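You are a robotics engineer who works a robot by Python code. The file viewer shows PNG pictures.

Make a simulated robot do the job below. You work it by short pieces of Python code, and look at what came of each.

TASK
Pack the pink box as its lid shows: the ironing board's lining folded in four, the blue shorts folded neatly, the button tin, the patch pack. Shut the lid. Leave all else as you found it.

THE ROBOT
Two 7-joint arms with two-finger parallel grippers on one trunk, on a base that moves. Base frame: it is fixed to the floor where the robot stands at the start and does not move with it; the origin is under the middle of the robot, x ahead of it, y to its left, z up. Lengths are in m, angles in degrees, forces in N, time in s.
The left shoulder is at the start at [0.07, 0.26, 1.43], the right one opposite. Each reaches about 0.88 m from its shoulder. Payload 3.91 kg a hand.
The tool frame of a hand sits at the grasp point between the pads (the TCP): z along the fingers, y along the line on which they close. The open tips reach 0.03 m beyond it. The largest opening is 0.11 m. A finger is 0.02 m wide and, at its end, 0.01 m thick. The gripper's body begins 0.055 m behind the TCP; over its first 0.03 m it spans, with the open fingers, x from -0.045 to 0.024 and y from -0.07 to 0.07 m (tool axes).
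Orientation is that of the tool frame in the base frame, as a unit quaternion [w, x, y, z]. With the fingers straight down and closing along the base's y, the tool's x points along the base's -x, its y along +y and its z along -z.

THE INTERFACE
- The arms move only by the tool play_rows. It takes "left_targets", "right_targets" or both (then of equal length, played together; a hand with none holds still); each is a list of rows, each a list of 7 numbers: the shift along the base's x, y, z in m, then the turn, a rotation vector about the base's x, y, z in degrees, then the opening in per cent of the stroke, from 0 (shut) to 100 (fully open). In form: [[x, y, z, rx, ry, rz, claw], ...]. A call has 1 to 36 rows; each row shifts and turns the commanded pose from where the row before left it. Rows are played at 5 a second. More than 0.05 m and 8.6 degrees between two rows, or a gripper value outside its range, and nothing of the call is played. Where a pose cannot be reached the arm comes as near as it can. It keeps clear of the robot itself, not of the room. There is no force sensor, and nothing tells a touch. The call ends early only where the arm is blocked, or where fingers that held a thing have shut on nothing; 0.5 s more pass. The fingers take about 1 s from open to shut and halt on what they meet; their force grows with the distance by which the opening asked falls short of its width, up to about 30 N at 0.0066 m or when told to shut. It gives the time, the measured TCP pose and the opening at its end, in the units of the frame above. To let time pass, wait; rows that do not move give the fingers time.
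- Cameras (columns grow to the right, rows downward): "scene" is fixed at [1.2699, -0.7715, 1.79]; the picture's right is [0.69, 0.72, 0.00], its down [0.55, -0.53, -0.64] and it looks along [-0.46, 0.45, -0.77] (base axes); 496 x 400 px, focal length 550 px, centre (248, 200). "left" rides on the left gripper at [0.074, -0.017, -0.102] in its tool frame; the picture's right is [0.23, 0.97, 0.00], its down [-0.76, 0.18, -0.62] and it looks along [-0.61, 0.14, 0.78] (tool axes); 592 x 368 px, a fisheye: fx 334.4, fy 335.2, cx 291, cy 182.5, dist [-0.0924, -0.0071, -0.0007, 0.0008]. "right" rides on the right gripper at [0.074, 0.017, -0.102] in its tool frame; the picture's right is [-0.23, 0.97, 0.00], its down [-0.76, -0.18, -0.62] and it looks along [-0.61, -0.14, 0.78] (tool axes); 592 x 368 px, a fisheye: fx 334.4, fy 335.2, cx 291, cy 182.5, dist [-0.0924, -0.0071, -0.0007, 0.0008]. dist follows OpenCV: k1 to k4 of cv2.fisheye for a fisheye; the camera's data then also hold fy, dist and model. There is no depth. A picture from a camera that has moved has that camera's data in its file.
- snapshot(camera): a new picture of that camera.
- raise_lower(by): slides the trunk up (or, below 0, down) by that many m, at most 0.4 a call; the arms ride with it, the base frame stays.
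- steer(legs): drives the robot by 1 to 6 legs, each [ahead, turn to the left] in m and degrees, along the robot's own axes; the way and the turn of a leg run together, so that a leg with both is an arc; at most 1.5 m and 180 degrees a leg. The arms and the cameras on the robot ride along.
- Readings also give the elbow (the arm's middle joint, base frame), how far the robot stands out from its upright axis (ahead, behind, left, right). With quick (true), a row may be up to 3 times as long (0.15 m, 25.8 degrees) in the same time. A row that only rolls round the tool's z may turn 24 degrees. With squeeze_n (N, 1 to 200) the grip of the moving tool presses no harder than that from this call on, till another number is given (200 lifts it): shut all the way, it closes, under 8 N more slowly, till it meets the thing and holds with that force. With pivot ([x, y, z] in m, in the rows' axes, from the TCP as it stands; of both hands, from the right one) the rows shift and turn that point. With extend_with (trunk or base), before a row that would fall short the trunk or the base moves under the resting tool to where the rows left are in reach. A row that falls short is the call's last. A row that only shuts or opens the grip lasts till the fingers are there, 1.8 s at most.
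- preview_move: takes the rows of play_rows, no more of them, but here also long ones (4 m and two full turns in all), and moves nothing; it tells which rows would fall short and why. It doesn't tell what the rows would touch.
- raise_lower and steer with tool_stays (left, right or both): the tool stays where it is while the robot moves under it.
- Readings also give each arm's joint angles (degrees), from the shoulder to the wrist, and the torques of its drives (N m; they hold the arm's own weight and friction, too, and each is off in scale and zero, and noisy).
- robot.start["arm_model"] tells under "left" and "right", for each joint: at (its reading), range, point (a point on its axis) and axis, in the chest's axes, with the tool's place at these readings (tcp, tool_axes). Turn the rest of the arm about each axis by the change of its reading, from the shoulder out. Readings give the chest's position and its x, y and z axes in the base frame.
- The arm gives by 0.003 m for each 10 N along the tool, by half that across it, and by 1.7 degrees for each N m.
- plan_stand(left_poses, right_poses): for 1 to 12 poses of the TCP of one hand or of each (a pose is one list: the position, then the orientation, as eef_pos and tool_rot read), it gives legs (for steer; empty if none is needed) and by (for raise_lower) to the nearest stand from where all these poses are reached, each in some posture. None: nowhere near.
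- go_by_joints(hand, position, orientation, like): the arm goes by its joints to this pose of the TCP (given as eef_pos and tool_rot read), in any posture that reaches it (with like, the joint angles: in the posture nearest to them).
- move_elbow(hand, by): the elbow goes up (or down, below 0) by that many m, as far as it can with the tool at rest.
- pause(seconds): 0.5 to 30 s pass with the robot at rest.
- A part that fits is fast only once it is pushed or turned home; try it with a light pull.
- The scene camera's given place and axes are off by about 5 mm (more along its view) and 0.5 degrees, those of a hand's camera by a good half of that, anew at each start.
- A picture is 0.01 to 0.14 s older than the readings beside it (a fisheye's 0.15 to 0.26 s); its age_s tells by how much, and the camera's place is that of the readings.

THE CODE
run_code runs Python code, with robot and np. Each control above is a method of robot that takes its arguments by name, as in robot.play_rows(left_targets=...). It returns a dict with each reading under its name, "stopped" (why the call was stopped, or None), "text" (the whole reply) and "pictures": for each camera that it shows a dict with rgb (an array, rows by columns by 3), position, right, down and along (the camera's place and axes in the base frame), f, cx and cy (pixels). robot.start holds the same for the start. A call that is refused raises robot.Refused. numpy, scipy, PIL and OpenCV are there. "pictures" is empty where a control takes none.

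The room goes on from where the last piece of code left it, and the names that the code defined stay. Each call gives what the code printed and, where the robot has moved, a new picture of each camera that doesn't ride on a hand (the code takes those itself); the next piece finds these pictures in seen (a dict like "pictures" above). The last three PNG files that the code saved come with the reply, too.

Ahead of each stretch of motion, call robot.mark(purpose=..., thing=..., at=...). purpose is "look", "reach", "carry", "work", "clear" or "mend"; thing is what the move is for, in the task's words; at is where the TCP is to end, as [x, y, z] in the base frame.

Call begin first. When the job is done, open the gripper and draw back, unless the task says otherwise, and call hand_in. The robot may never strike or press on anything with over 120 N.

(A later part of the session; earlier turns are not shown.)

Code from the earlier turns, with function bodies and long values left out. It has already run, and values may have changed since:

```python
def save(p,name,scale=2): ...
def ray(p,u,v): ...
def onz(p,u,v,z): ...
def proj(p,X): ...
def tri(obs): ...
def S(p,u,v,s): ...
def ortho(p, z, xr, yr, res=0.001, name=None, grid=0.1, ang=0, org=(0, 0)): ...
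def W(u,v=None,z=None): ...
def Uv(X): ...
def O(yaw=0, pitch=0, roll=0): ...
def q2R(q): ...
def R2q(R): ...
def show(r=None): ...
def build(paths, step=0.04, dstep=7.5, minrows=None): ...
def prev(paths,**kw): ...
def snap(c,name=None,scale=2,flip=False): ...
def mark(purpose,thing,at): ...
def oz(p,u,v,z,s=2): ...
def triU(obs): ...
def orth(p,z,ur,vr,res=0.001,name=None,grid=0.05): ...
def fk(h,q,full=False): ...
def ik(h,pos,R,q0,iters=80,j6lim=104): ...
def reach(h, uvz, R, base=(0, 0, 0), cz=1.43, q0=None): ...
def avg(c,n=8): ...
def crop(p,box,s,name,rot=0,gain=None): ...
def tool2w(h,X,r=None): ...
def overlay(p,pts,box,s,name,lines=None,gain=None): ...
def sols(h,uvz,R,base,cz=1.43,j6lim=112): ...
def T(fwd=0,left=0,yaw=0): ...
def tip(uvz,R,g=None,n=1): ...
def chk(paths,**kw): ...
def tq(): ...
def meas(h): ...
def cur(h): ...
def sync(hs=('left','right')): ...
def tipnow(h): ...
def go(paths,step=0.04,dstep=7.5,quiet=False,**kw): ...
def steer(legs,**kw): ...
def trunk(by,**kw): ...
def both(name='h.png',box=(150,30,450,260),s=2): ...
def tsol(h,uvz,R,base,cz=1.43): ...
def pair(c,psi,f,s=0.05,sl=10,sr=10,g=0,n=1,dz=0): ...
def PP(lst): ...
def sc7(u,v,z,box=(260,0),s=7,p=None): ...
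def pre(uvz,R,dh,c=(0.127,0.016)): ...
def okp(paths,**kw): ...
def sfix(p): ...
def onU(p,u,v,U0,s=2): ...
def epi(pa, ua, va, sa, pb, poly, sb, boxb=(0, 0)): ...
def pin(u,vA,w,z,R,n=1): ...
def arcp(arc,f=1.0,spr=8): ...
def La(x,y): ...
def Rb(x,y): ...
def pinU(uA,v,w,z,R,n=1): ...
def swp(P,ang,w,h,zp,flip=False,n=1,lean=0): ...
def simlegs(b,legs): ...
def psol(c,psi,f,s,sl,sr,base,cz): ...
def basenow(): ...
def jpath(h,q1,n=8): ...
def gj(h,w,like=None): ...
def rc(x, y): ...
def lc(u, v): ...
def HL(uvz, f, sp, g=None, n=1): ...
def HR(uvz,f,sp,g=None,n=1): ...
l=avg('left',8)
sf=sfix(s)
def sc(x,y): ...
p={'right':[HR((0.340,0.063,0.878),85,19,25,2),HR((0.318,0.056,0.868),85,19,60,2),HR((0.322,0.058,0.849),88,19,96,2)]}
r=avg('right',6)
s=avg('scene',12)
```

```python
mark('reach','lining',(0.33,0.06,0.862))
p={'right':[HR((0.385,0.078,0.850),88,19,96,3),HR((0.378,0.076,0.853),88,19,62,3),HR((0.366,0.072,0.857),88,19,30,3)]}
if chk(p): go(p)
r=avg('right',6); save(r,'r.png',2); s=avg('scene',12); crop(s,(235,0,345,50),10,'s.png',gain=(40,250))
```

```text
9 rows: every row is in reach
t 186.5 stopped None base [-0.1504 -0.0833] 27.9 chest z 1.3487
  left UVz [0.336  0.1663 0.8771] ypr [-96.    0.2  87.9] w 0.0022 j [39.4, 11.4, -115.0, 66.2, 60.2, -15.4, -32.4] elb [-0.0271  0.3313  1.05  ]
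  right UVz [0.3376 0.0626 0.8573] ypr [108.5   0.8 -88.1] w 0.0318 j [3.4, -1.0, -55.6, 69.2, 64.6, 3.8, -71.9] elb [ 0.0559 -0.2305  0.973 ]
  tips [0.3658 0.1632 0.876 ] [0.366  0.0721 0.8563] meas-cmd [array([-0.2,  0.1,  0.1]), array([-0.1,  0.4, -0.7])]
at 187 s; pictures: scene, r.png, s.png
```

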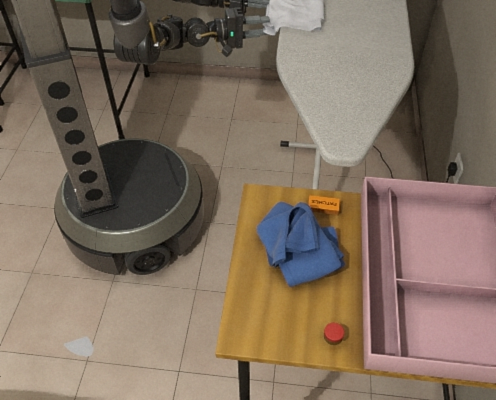

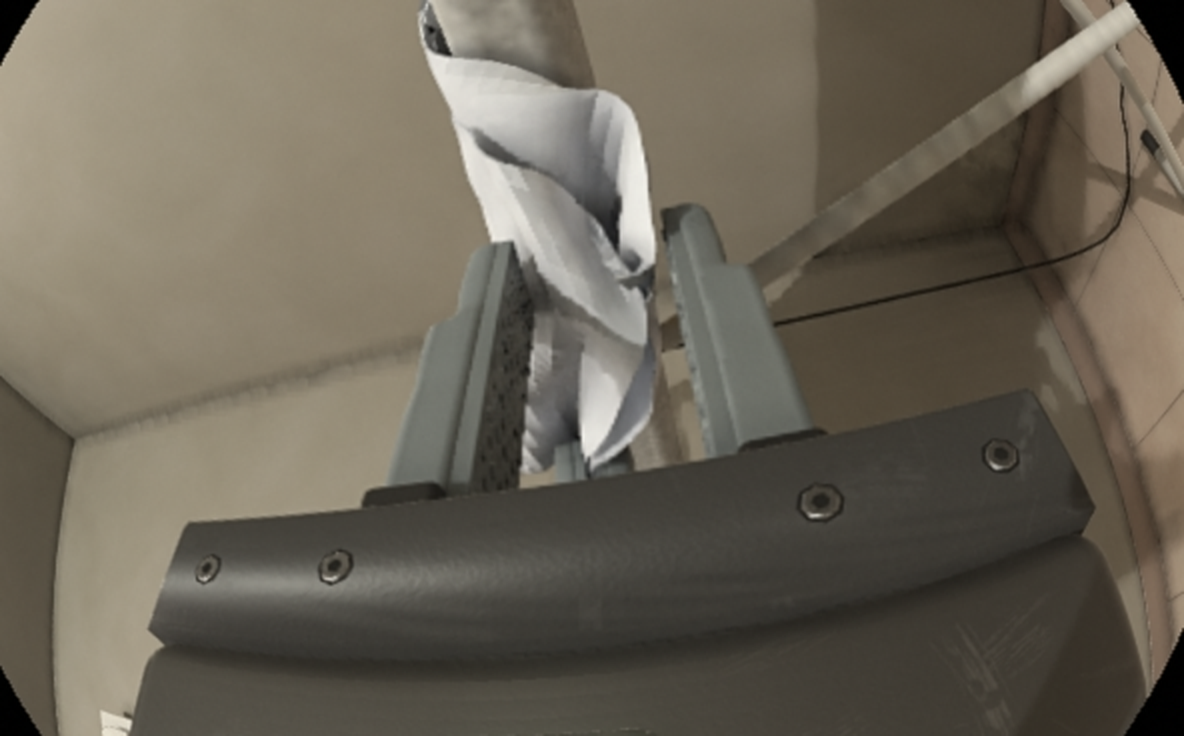

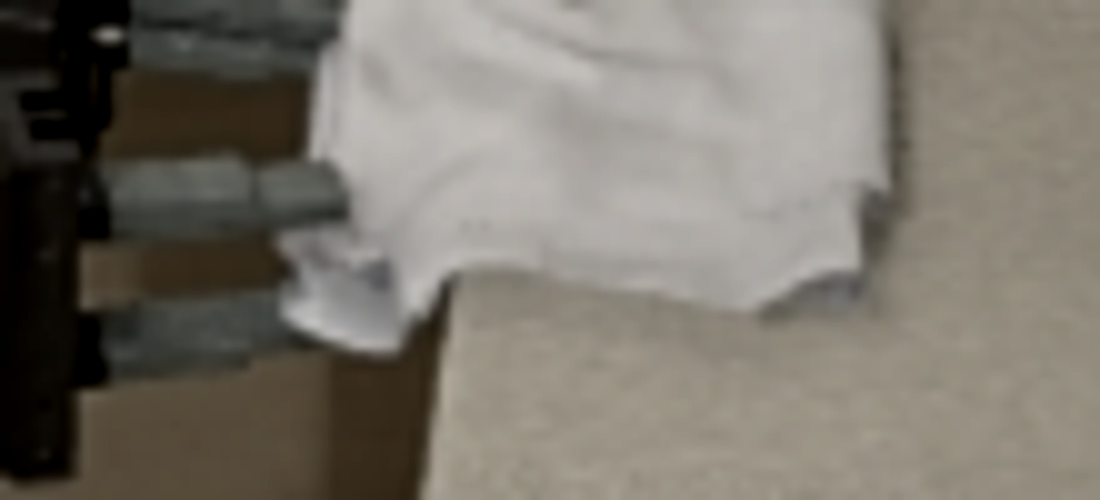

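```python
sf=sfix(s)
print('L3',triU([S(r,648,268,2),sc(282,308)])); print('L4',triU([S(r,645,345,2),sc(280,237)])); print('L3 knee',triU([S(r,625,100,2),sc(395,352)]))
crop(r,(205,10,385,240),5,'r.png',rot=-90,gain=(60,230))
```

```text
L3 (array([0.3476, 0.0579, 0.8424]), [0.0002, 0.0002])
L4 (array([0.3457, 0.0836, 0.8483]), [0.0026, 0.0026])
L3 knee (array([0.3835, 0.043 , 0.8389]), [0.0006, 0.0006])
at 187 s; pictures: r.png
```

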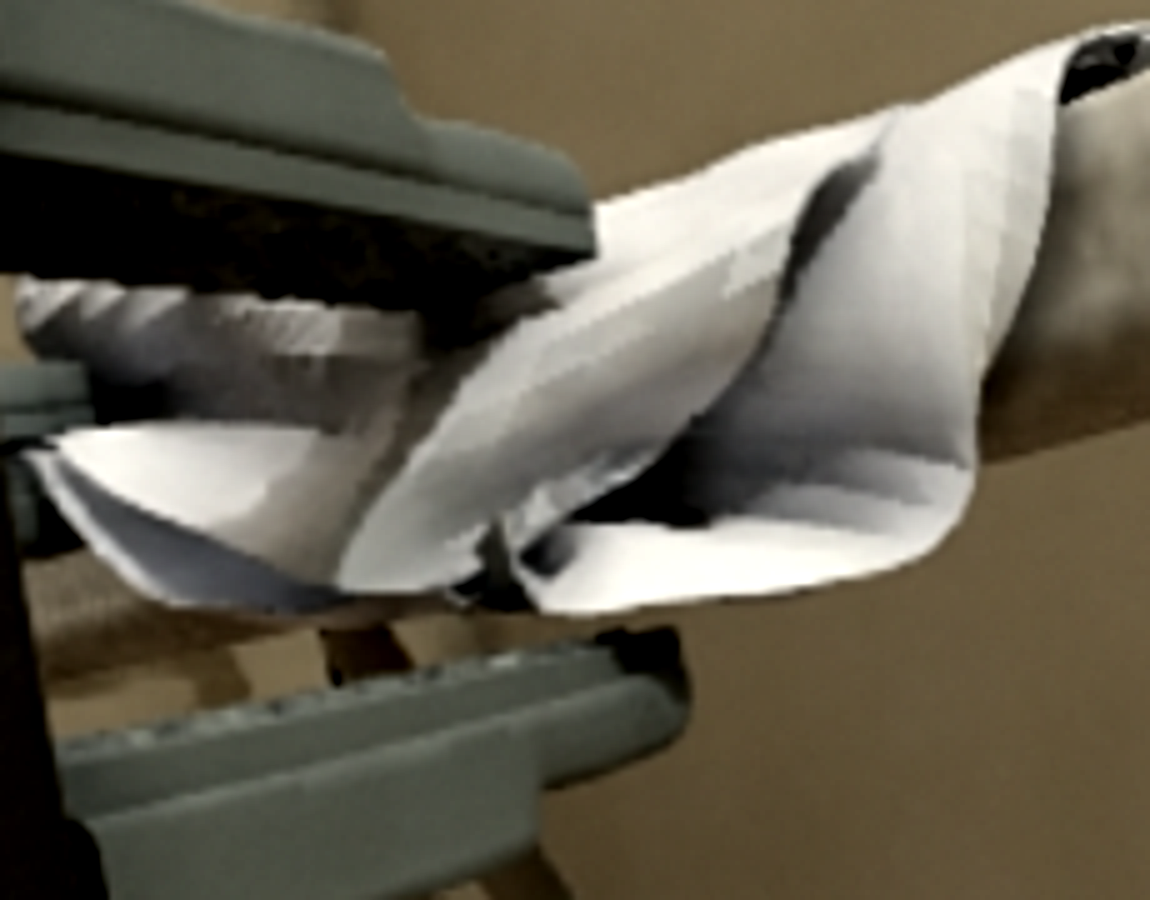

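```python
mark('work','lining',(0.36,0.115,0.95))
go({'right':[HR((0.369,0.073,0.856),88,19,0,3),(None,None,0,1)]},quiet=True)
p={'left':[HL((0.372,0.163,0.895),85,6,0,2),HL((0.395,0.163,0.95),75,6,0,3)],'right':[HR((0.362,0.066,0.885),85,19,0,2),HR((0.39,0.062,0.945),75,19,0,3)]}
if chk(p): go(p)
r=avg('right',6); save(r,'r.png',2); l=avg('left',6); save(l,'l.png',2); s=avg('scene',12); crop(s,(235,0,345,50),10,'s.png',gain=(40,250))
```

```text
5 rows: every row is in reach
t 189.2 stopped None base [-0.1504 -0.0833] 27.9 chest z 1.3483
  left UVz [0.3659 0.1659 0.9573] ypr [-95.8   1.6  75.1] w 0.0022 j [53.7, 17.8, -111.4, 91.0, 41.3, -37.1, -31.1] elb [0.0087 0.3964 1.121 ]
  right UVz [0.3632 0.0522 0.9522] ypr [108.2   5.1 -76.1] w 0.0078 j [4.9, 5.3, -54.2, 101.7, 65.2, -24.7, -91.3] elb [ 0.0846 -0.2633  0.972 ]
  tips [0.3948 0.1627 0.9496] [0.3907 0.0619 0.945 ] meas-cmd [array([-0.2, -0.2, -0.4]), array([ 0.6, -0.1, -0.1])]
at 189 s; pictures: scene, r.png, l.png, s.png
```

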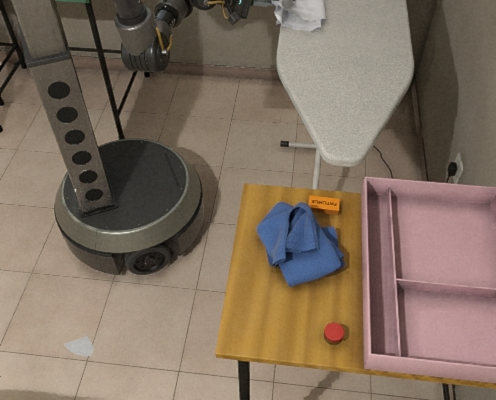

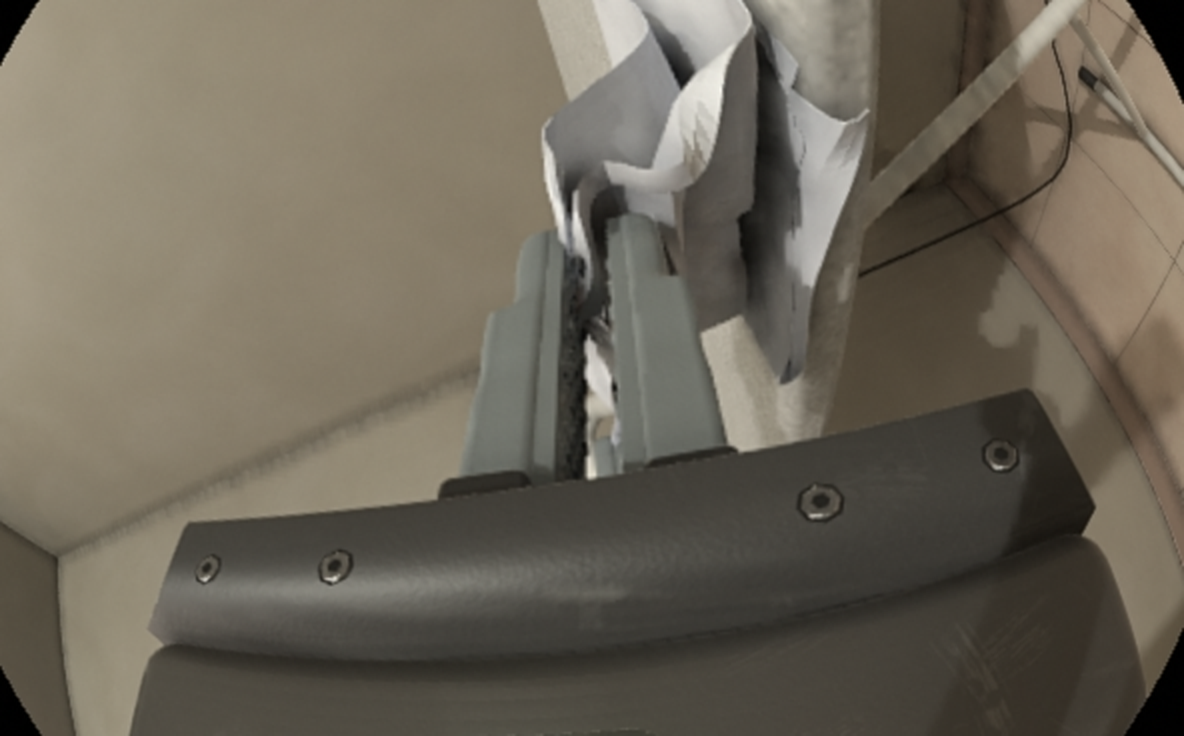

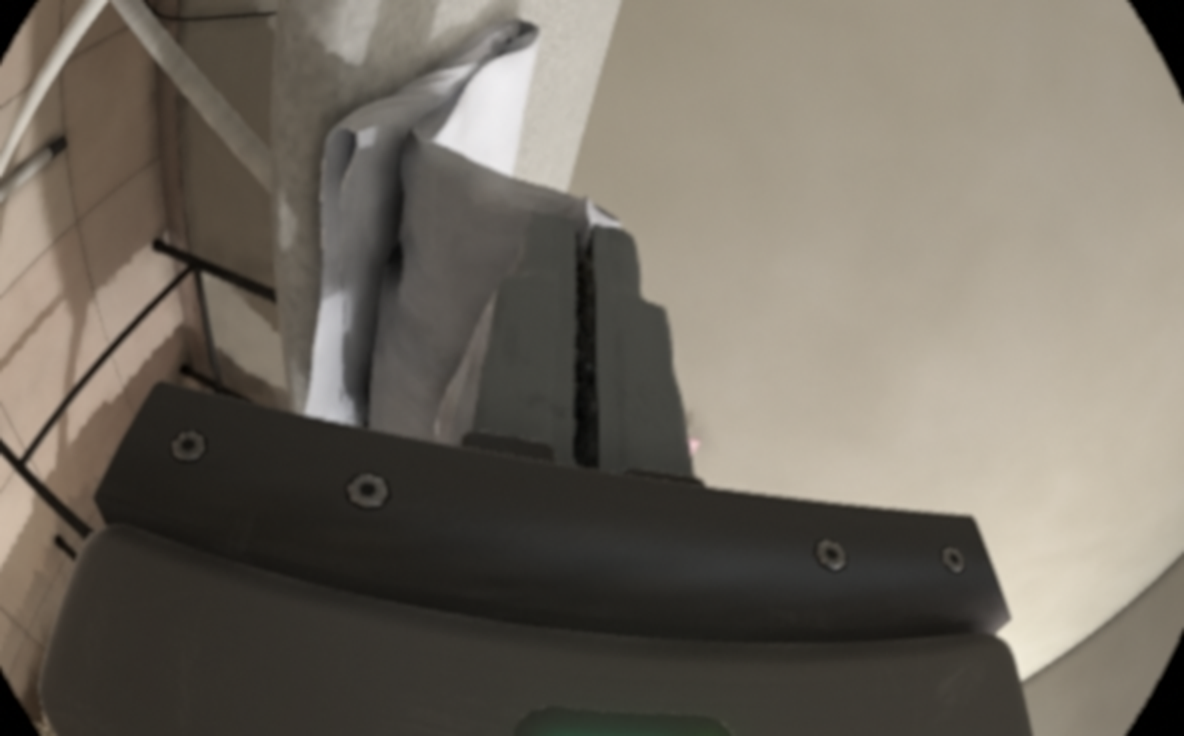

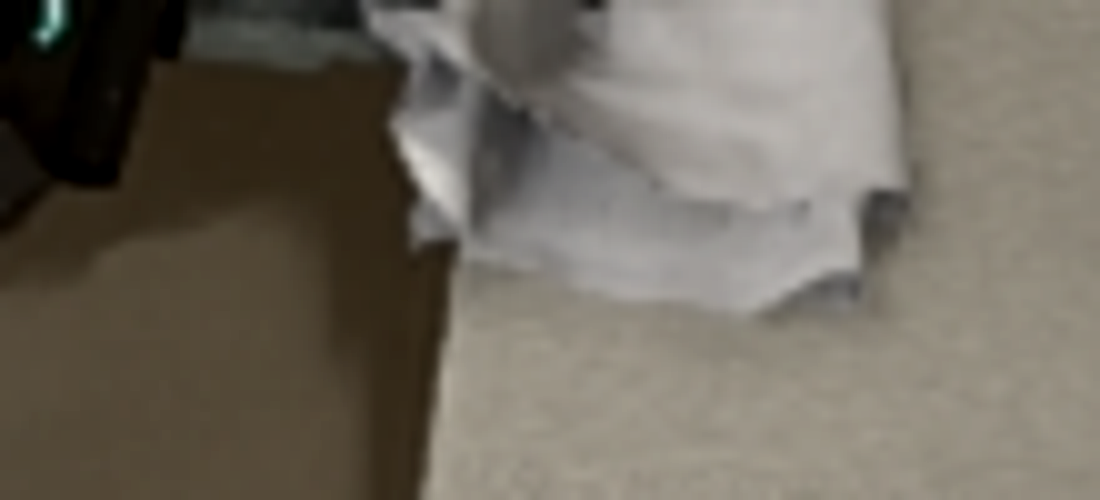

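```python
mark('work','lining',(0.41,0.115,1.16))
p={'left':[HL((0.44,0.163,1.03),65,6,0,3),HL((0.43,0.163,1.14),55,6,0,4)],'right':[HR((0.44,0.062,1.025),65,19,0,3),HR((0.43,0.062,1.135),55,19,0,4)]}
if chk(p): go(p)
r=avg('right',6); save(r,'r.png',2); l=avg('left',6); save(l,'l.png',2); s=avg('scene',12); crop(s,(235,0,345,50),10,'s.png',gain=(40,250))
```

```text
7 rows: right hand would fall short: row 5, 6, 7 (row 5: the arm would meet the robot's body; short by 0.019 m and 2.0 degrees; another posture of the arm reaches the last pose; with extend_with the robot looks for a place from which the rows are in reach)
at 189 s; pictures: scene, r.png, l.png, s.png
```

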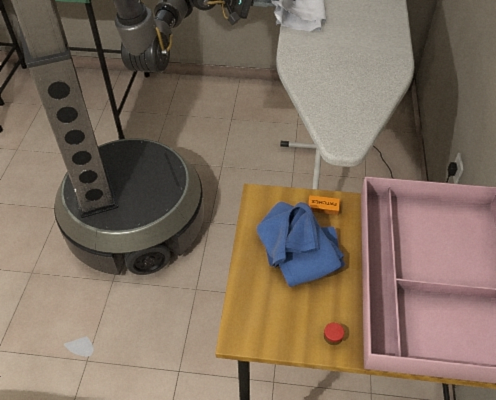

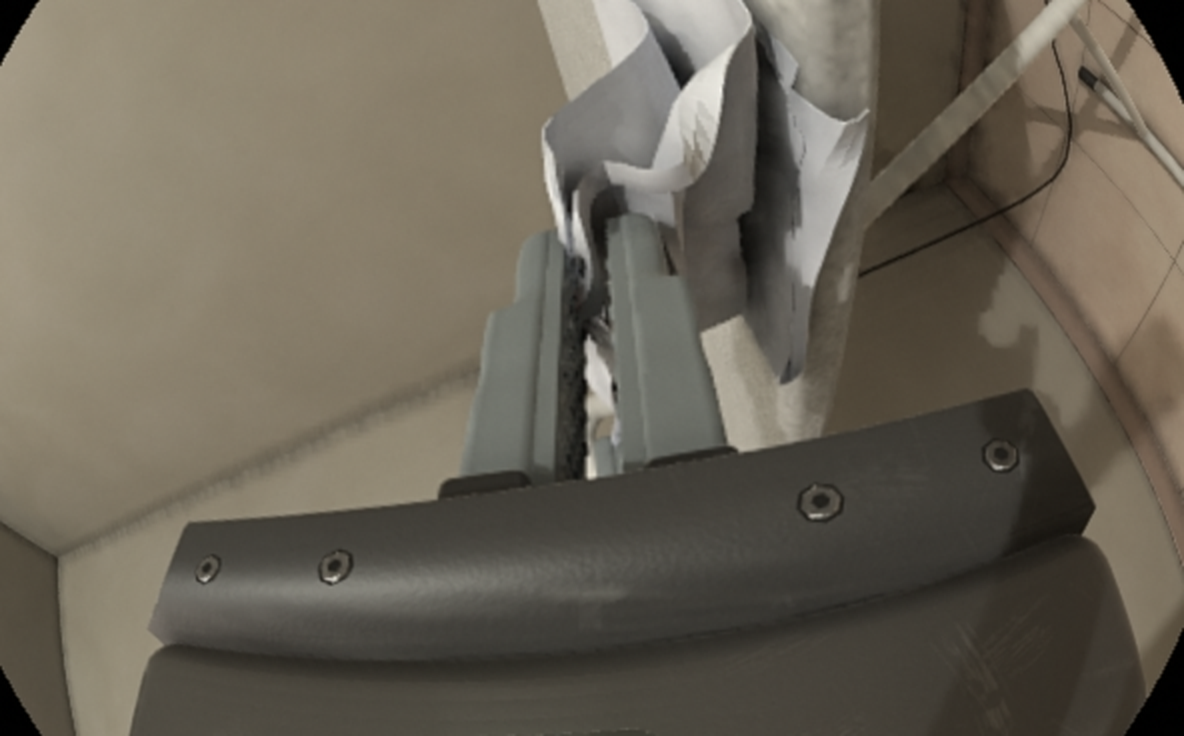

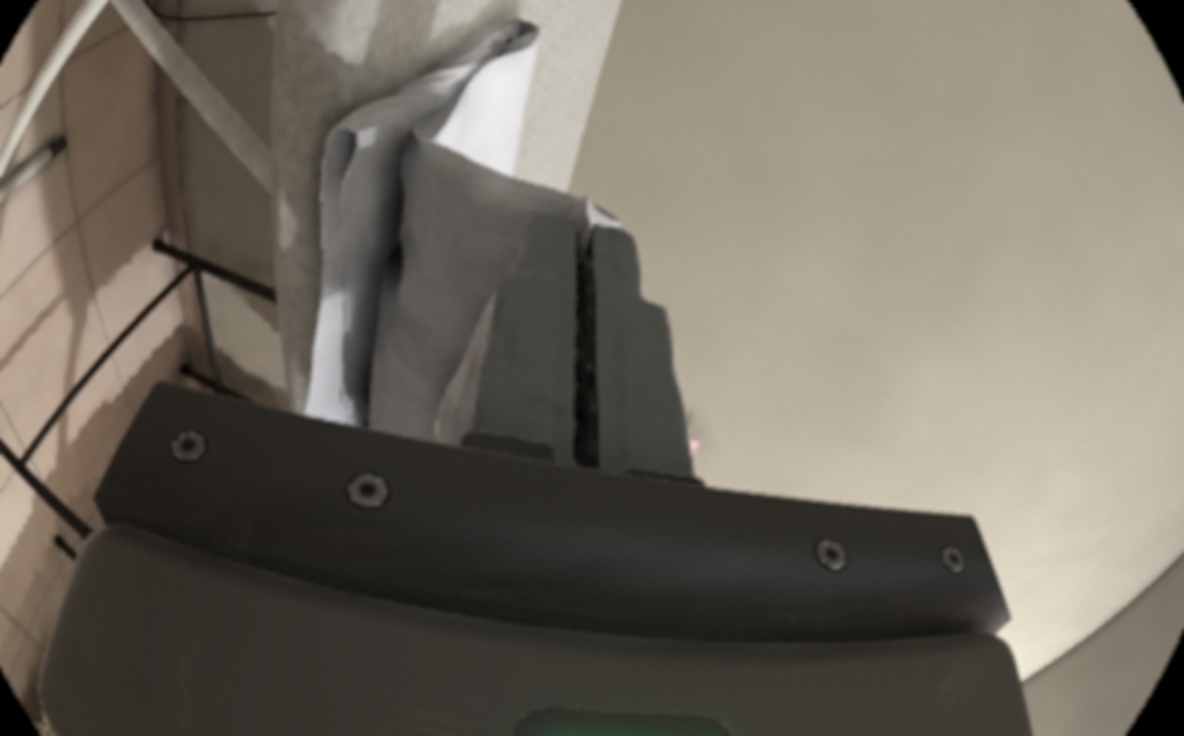

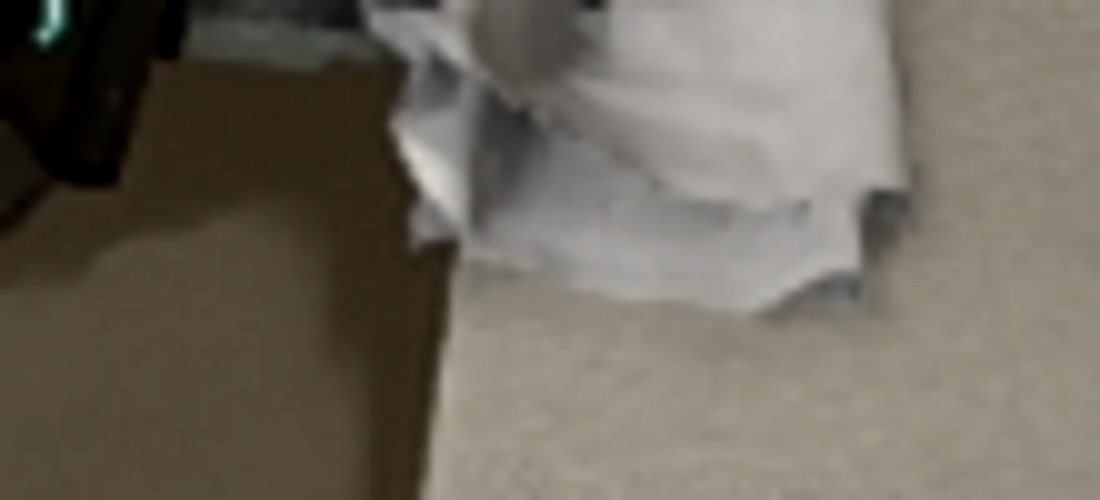

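```python
mark('work','lining',(0.365,0.115,1.03))
trunk(0.08); print(tipnow('left'),tipnow('right'))
def LR(u,z,f,sl=6,sr=19,n=1,vl=0.163,vr=0.062,dz=-0.005,du=0,g=0): return [HL((u,vl,z),f,sl,g,n),HR((u+du,vr,z+dz),f,sr,g,n)]
for f,sl,sr in [(80,6,19),(90,6,19),(80,12,22),(90,12,22),(70,12,24)]:
    print(f,sl,sr,okp(PP([LR(0.42,1.12,f,sl,sr),LR(0.40,1.24,f,sl,sr),LR(0.37,1.20,f,sl,sr),LR(0.56,1.045,f,sl,sr),LR(0.44,0.98,f,sl,sr),LR(0.385,0.895,85,sl,sr)])))
```

```text
t 190.7 stopped None base [-0.1504 -0.0833] 27.9 chest z 1.4293
  left UVz [0.3653 0.1664 1.037 ] ypr [-95.9   1.7  75.2] w 0.0022 j [54.1, 17.7, -112.4, 90.8, 41.9, -37.2, -30.6] elb [0.0101 0.3966 1.203 ]
  right UVz [0.3626 0.0527 1.0313] ypr [108.2   5.  -76.2] w 0.0078 j [5.1, 5.4, -54.7, 101.2, 65.5, -24.5, -90.8] elb [ 0.0852 -0.2626  1.053 ]
[0.3942 0.1632 1.0293] [0.3901 0.0624 1.0242]
80 6 19 (False, "right hand would fall short: row 7 (row 7: the arm would meet the robot's body; short by 0.019 m and 0.0 degrees; another posture of the arm reaches the last pose; with extend_with the robot looks for a place from which the rows are in reach)")
90 6 19 (True, 'every row is in reach')
80 12 22 (True, 'every row is in reach')
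90 12 22 (True, 'every row is in reach')
70 12 24 (False, "right hand would fall short: row 6, 7 (row 6: the arm would meet the robot's body; short by 0.02 m and 0.0 degrees; another posture of the arm reaches the last pose; with extend_with the robot looks for a place from which the rows are in reach)")
at 191 s; pictures: scene
```

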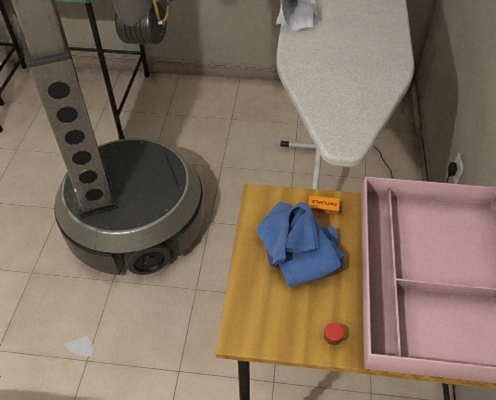

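```python
mark('work','lining',(0.38,0.115,1.18))
p=PP([LR(0.415,1.10,85,8,19,2),LR(0.41,1.18,90,8,19,3)])
if chk(p): go(p)
r=avg('right',6); save(r,'r.png',2); l=avg('left',6); save(l,'l.png',2); s=avg('scene',12); crop(s,(235,0,345,50),10,'s.png',gain=(40,250))
```

```text
5 rows: every row is in reach
t 192.5 stopped None base [-0.1504 -0.0833] 27.9 chest z 1.4284
  left UVz [0.3807 0.1672 1.1808] ypr [-98.1  -0.1  89.7] w 0.0022 j [61.6, 20.0, -109.2, 102.8, 50.9, -36.7, -41.5] elb [0.0249 0.4207 1.246 ]
  right UVz [0.3815 0.0519 1.176 ] ypr [109.3  -0.2 -89.5] w 0.0078 j [9.1, 2.7, -51.2, 117.9, 66.7, -22.7, -114.7] elb [ 0.1019 -0.2361  1.057 ]
  tips [0.4104 0.163  1.1807] [0.4099 0.0618 1.1757] meas-cmd [array([0.4, 0.1, 0.8]), array([-0.1, -0.3,  1. ])]
at 193 s; pictures: scene, r.png, l.png, s.png
```

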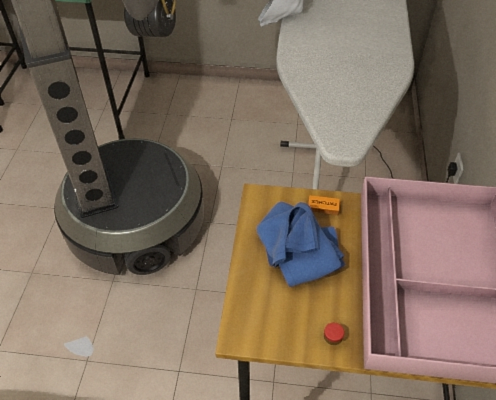

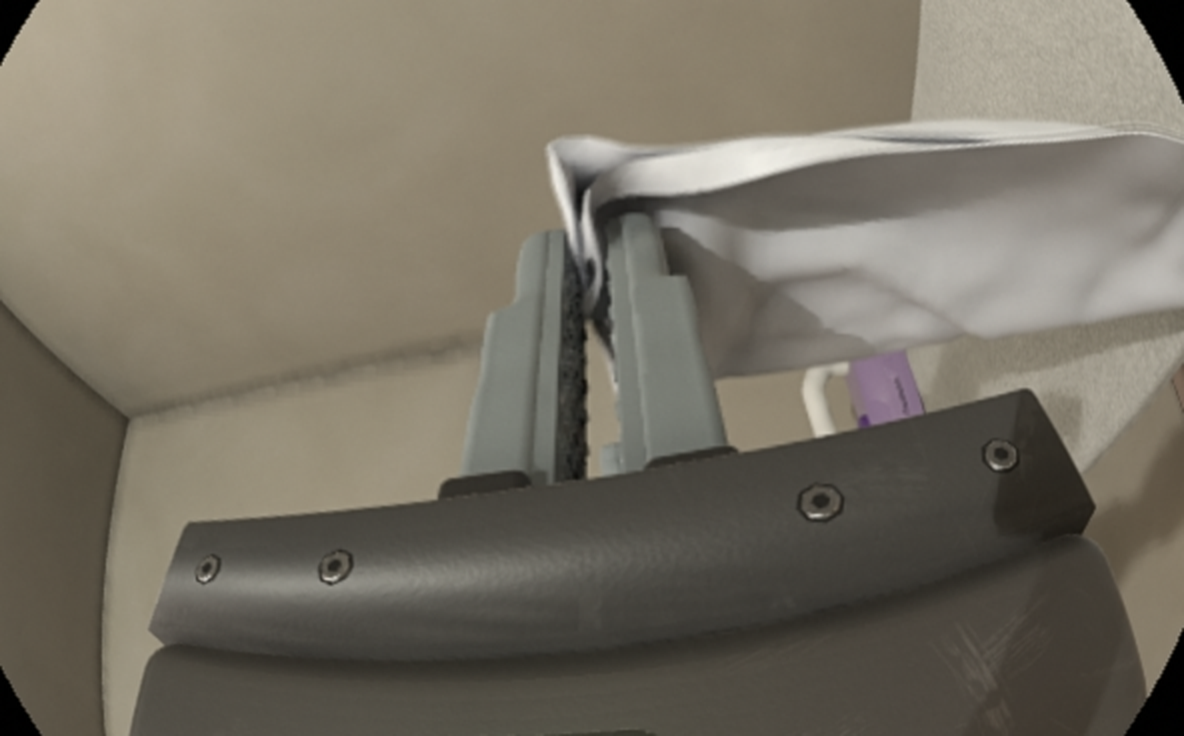

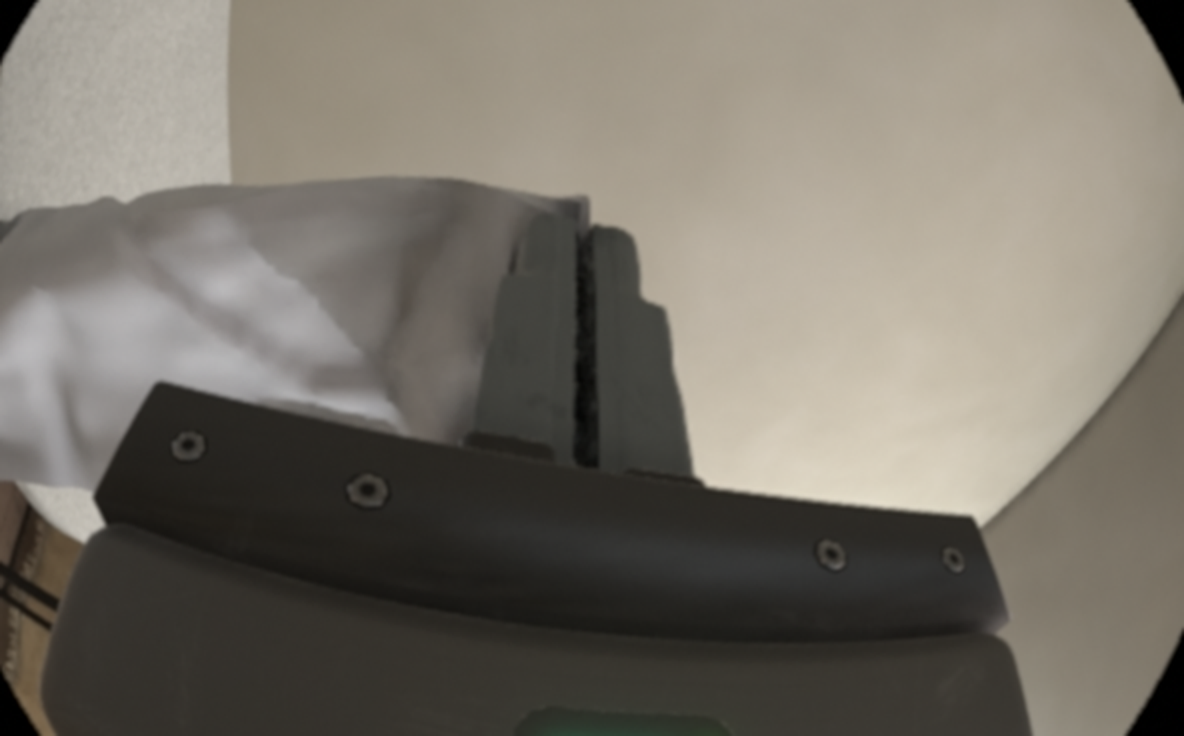

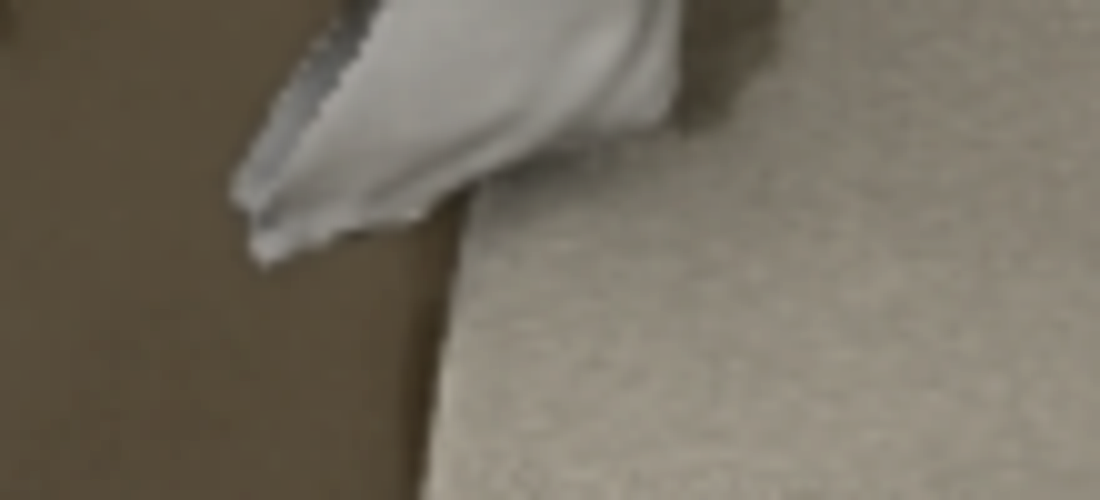

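```python
sf=sfix(s)
print('fold',np.round(Uv(onz(*sc(665,122),0.882)),3))
for z in (0.85,0.865,0.88): print(z,np.round(Uv(onz(*sc(262,262),z)),3),np.round(Uv(onz(*sc(235,195),z)),3))
mark('work','lining',(0.33,0.115,1.2))
p=PP([LR(0.39,1.205,90,8,19,2),LR(0.355,1.20,90,8,19,3)])
if chk(p): go(p)
robot.pause(seconds=0.8)
r=avg('right',6); save(r,'r.png',2); l=avg('left',6); save(l,'l.png',2); s=avg('scene',12); crop(s,(235,0,345,50),10,'s.png',gain=(40,250))
```

```text
fold [0.458 0.109 0.882]
0.85 [0.34 0.07 0.85] [0.328 0.106 0.85 ]
0.865 [0.342 0.047 0.865] [0.33  0.082 0.865]
0.88 [0.344 0.023 0.88 ] [0.333 0.058 0.88 ]
5 rows: every row is in reach
t 194.7 stopped None base [-0.1504 -0.0833] 27.9 chest z 1.4281
  left UVz [0.325  0.1674 1.2006] ypr [-98.   -0.   89.7] w 0.0022 j [59.5, 24.1, -110.4, 116.0, 59.9, -39.6, -54.8] elb [-0.      0.4361  1.237 ]
  right UVz [0.3264 0.0524 1.1959] ypr [109.3  -0.2 -89.5] w 0.0078 j [2.0, -4.3, -52.8, 125.5, 67.1, -17.6, -127.1] elb [ 0.0389 -0.2165  1.054 ]
  tips [0.3547 0.1633 1.2004] [0.3547 0.0623 1.1956] meas-cmd [array([-0.3,  0.3,  0.6]), array([-0.2,  0.1,  0.9])]
at 196 s; pictures: scene, r.png, l.png, s.png
```

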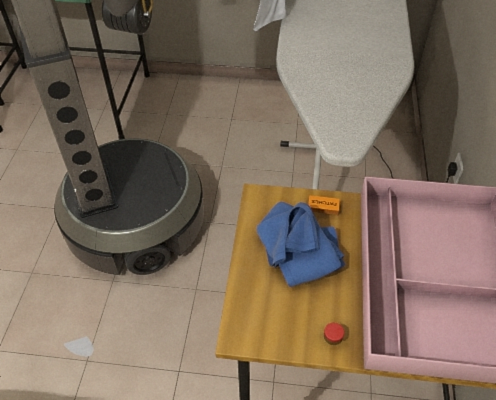

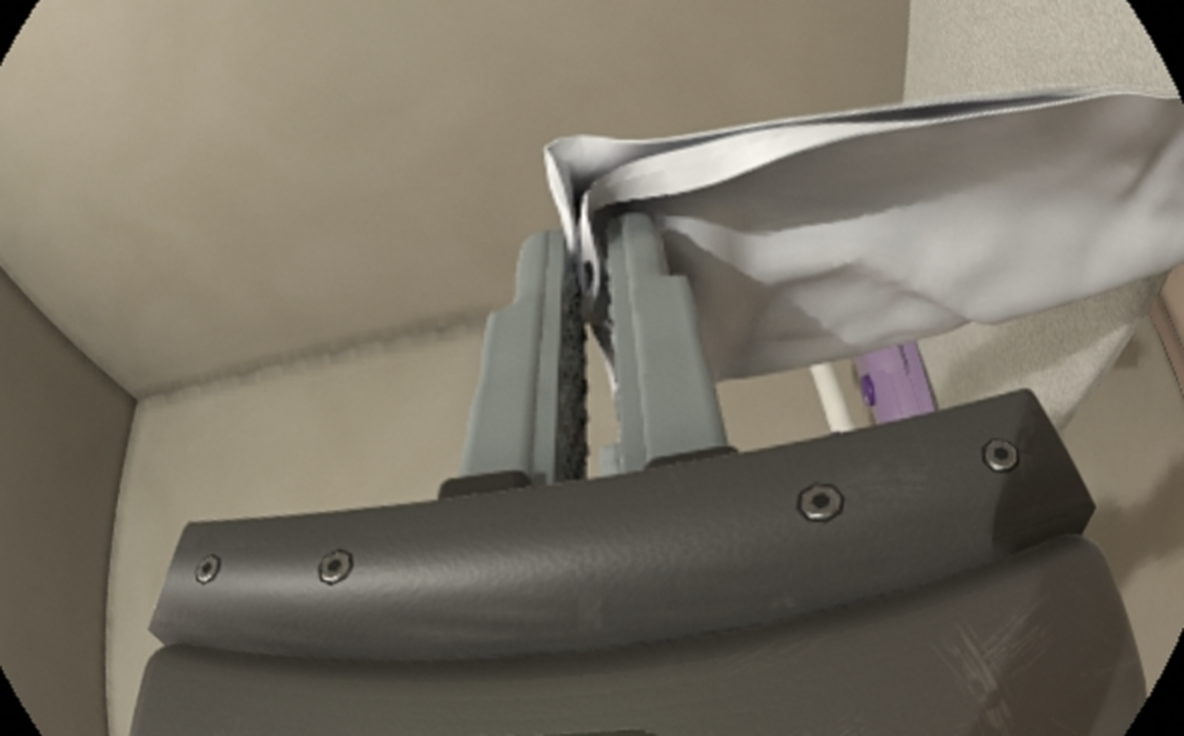

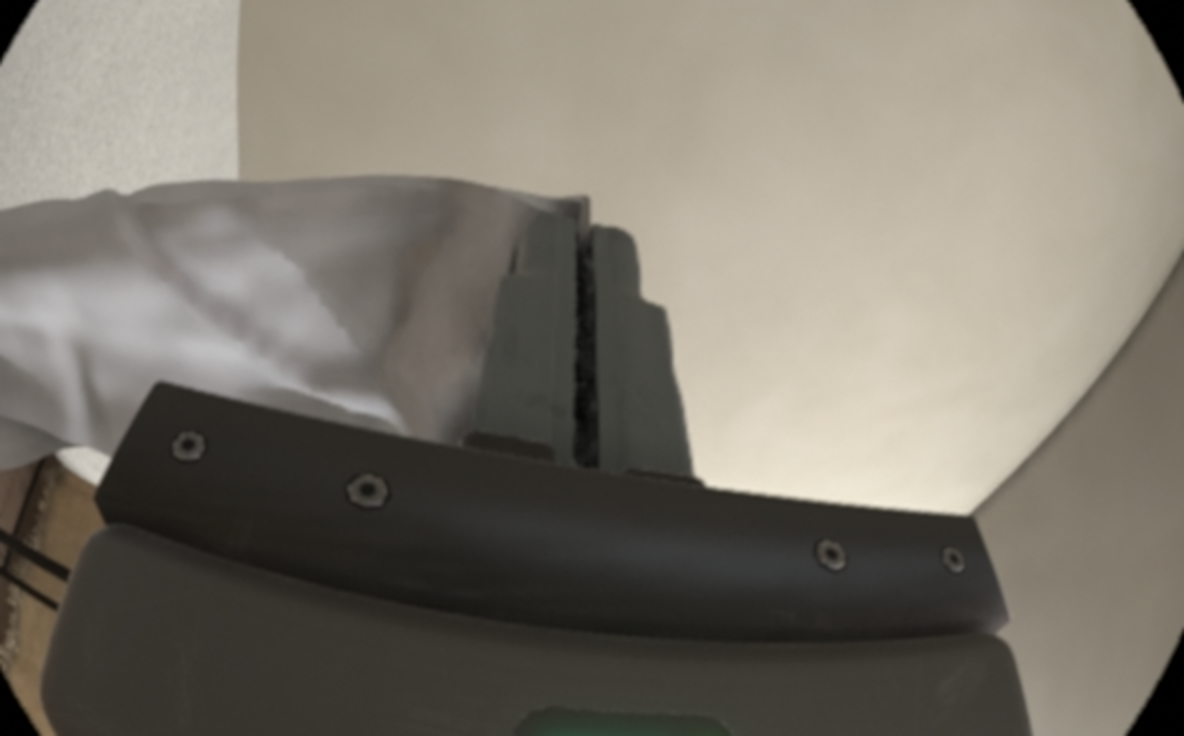

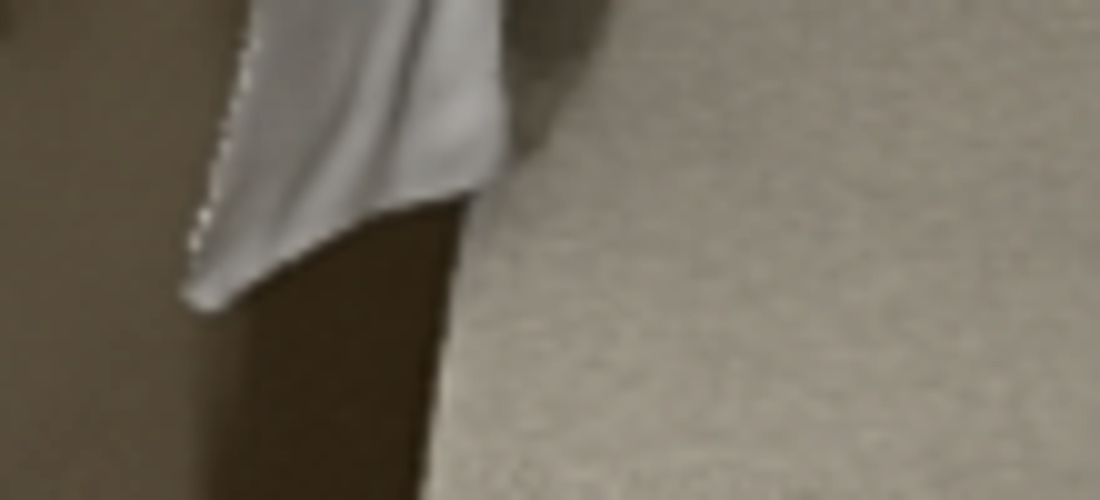

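```python
sf=sfix(s)
for z in (0.85,0.865,0.88): print(z,np.round(Uv(onz(*sc(200,305),z)),3),np.round(Uv(onz(*sc(500,170),z)),3))
mark('work','lining',(0.39,0.115,1.16))
p=PP([LR(0.335,1.185,90,8,19,2),LR(0.34,1.158,90,8,19,2),LR(0.42,1.158,90,8,19,5)])
if chk(p): go(p)
r=avg('right',6); save(r,'r.png',2); l=avg('left',6); save(l,'l.png',2); s=avg('scene',12); crop(s,(235,0,345,50),10,'s.png',gain=(40,250))
```

```text
0.85 [0.324 0.045 0.85 ] [0.409 0.129 0.85 ]
0.865 [0.326 0.022 0.865] [0.41  0.105 0.865]
0.88 [ 0.328 -0.001  0.88 ] [0.41 0.08 0.88]
9 rows: every row is in reach
t 198.8 stopped None base [-0.1504 -0.0833] 27.9 chest z 1.4284
  left UVz [0.3902 0.1674 1.1586] ypr [-97.6  -0.   90.1] w 0.0022 j [59.8, 18.3, -109.7, 97.3, 51.1, -33.9, -39.8] elb [0.0267 0.4088 1.234 ]
  right UVz [0.3912 0.0527 1.154 ] ypr [109.2  -0.2 -89.7] w 0.0078 j [6.9, 2.6, -47.3, 113.7, 60.6, -20.2, -109.3] elb [ 0.0909 -0.2413  1.055 ]
  tips [0.4199 0.1634 1.1586] [0.4195 0.0626 1.1539] meas-cmd [array([-0.1,  0.3,  0.6]), array([-0.4,  0.5,  1. ])]
at 200 s; pictures: scene, r.png, l.png, s.png
```

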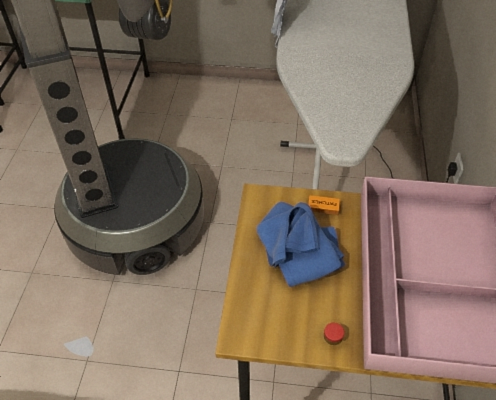

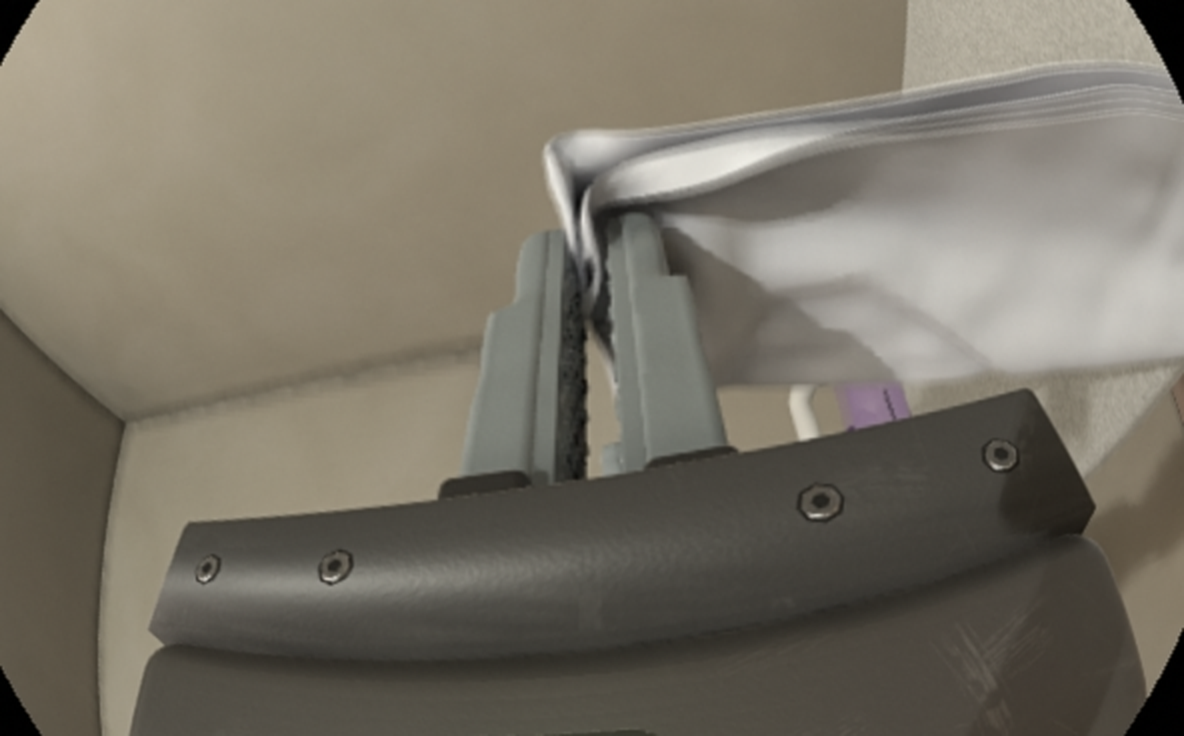

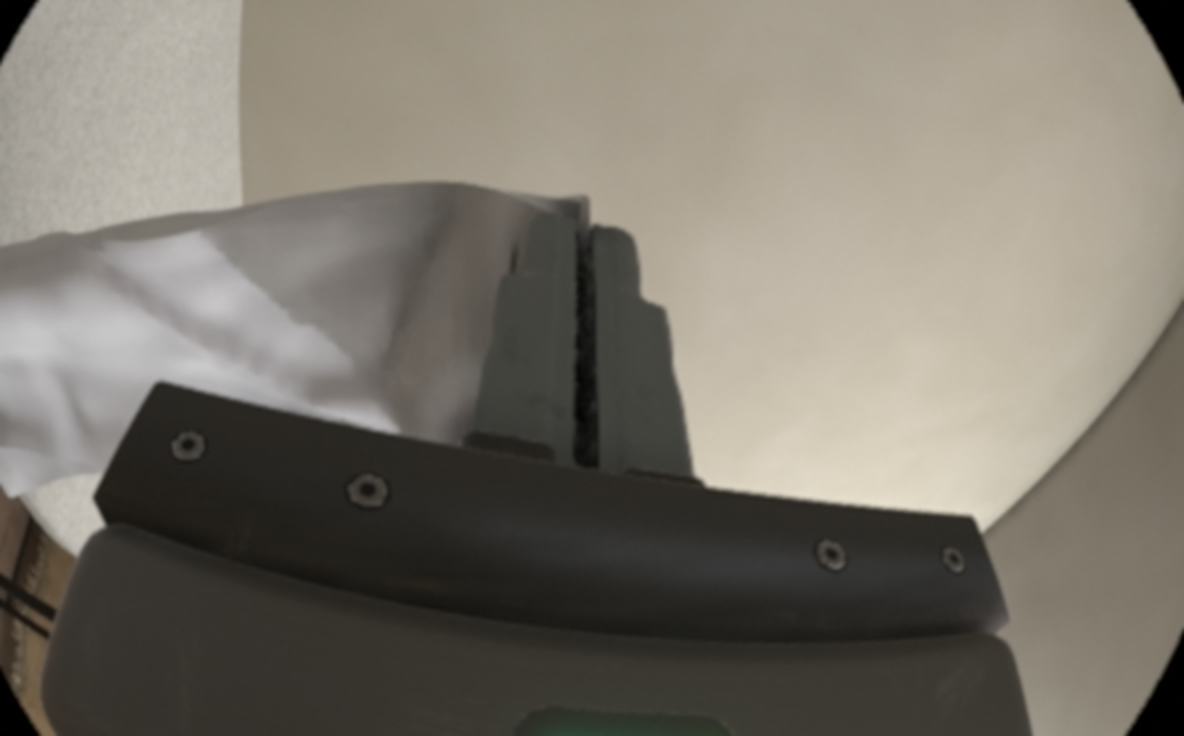

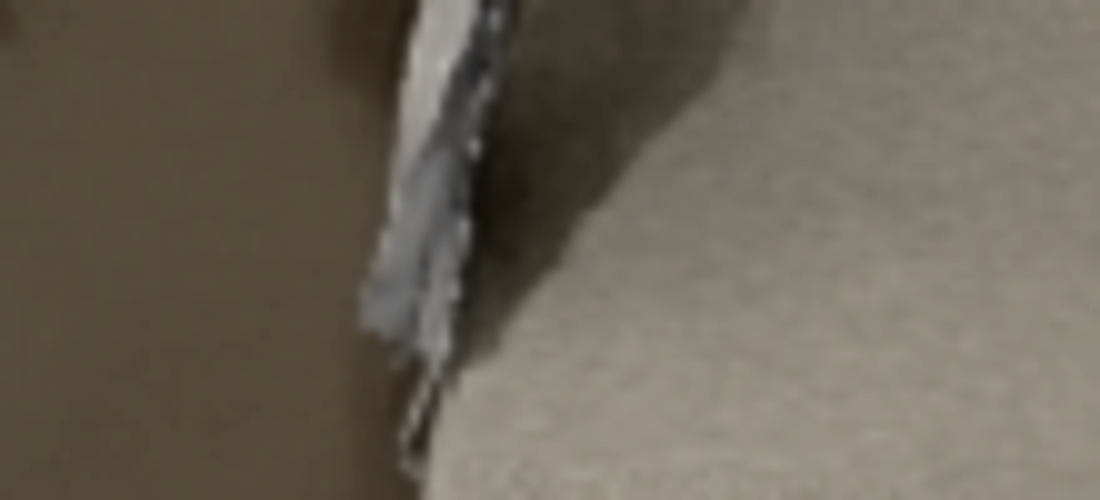

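```python
s=avg('scene',16); sf=sfix(s); crop(s,(255,0,305,55),18,'s.png',gain=(30,190))
r=avg('right',8); l=avg('left',8); crop(r,(400,10,592,220),5,'r.png',rot=-90,gain=(70,230)); crop(l,(0,80,200,290),5,'l.png',rot=90,gain=(70,200))
def atV(obs,Vs,ax=1):
    p_=obs[0]; o=np.array(p_['position']); X0=onz(*obs,p_['position'][2]-0.01); dr=Uv((X0-o)/np.linalg.norm(X0-o)); o=Uv(o)
    return [np.round(o+dr*(v-o[ax])/dr[ax],3).tolist() for v in Vs]
print(atV(sc(415,475),(0.0,0.02,0.04,0.06))); print(atV(sc(365,320),(0.02,0.04,0.06,0.16))); print(atV(sc(462,365),(0.88,),2))
print('right edge',atV(S(r,1180,75,2),(0.40,0.41,0.42),0),atV(S(r,1180,110,2),(0.39,0.40,0.41),0))
print('left edge',atV(S(r,1180,362,2),(0.39,0.40,0.41),0), atV(S(l,2,245,2),(0.39,0.40,0.41),0))
print('right from l',atV(S(l,15,497,2),(0.39,0.40,0.41),0))
```

```text
[[0.393, 0.0, 0.826], [0.392, 0.02, 0.813], [0.391, 0.04, 0.799], [0.39, 0.06, 0.785]]
[[0.375, 0.02, 0.865], [0.374, 0.04, 0.852], [0.373, 0.06, 0.839], [0.366, 0.16, 0.774]]
[[0.407, -0.023, 0.88]]
right edge [[0.4, 0.0, 1.004], [0.41, 0.007, 0.987], [0.42, 0.013, 0.971]] [[0.39, 0.004, 1.016], [0.4, 0.012, 0.999], [0.41, 0.019, 0.982]]
left edge [[0.39, 0.139, 0.914], [0.4, 0.166, 0.882], [0.41, 0.193, 0.85]] [[0.39, 0.167, 1.002], [0.4, 0.158, 0.987], [0.41, 0.148, 0.971]]
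right from l [[0.39, -0.01, 0.894], [0.4, -0.039, 0.867], [0.41, -0.068, 0.84]]
at 200 s; pictures: s.png, r.png, l.png
```

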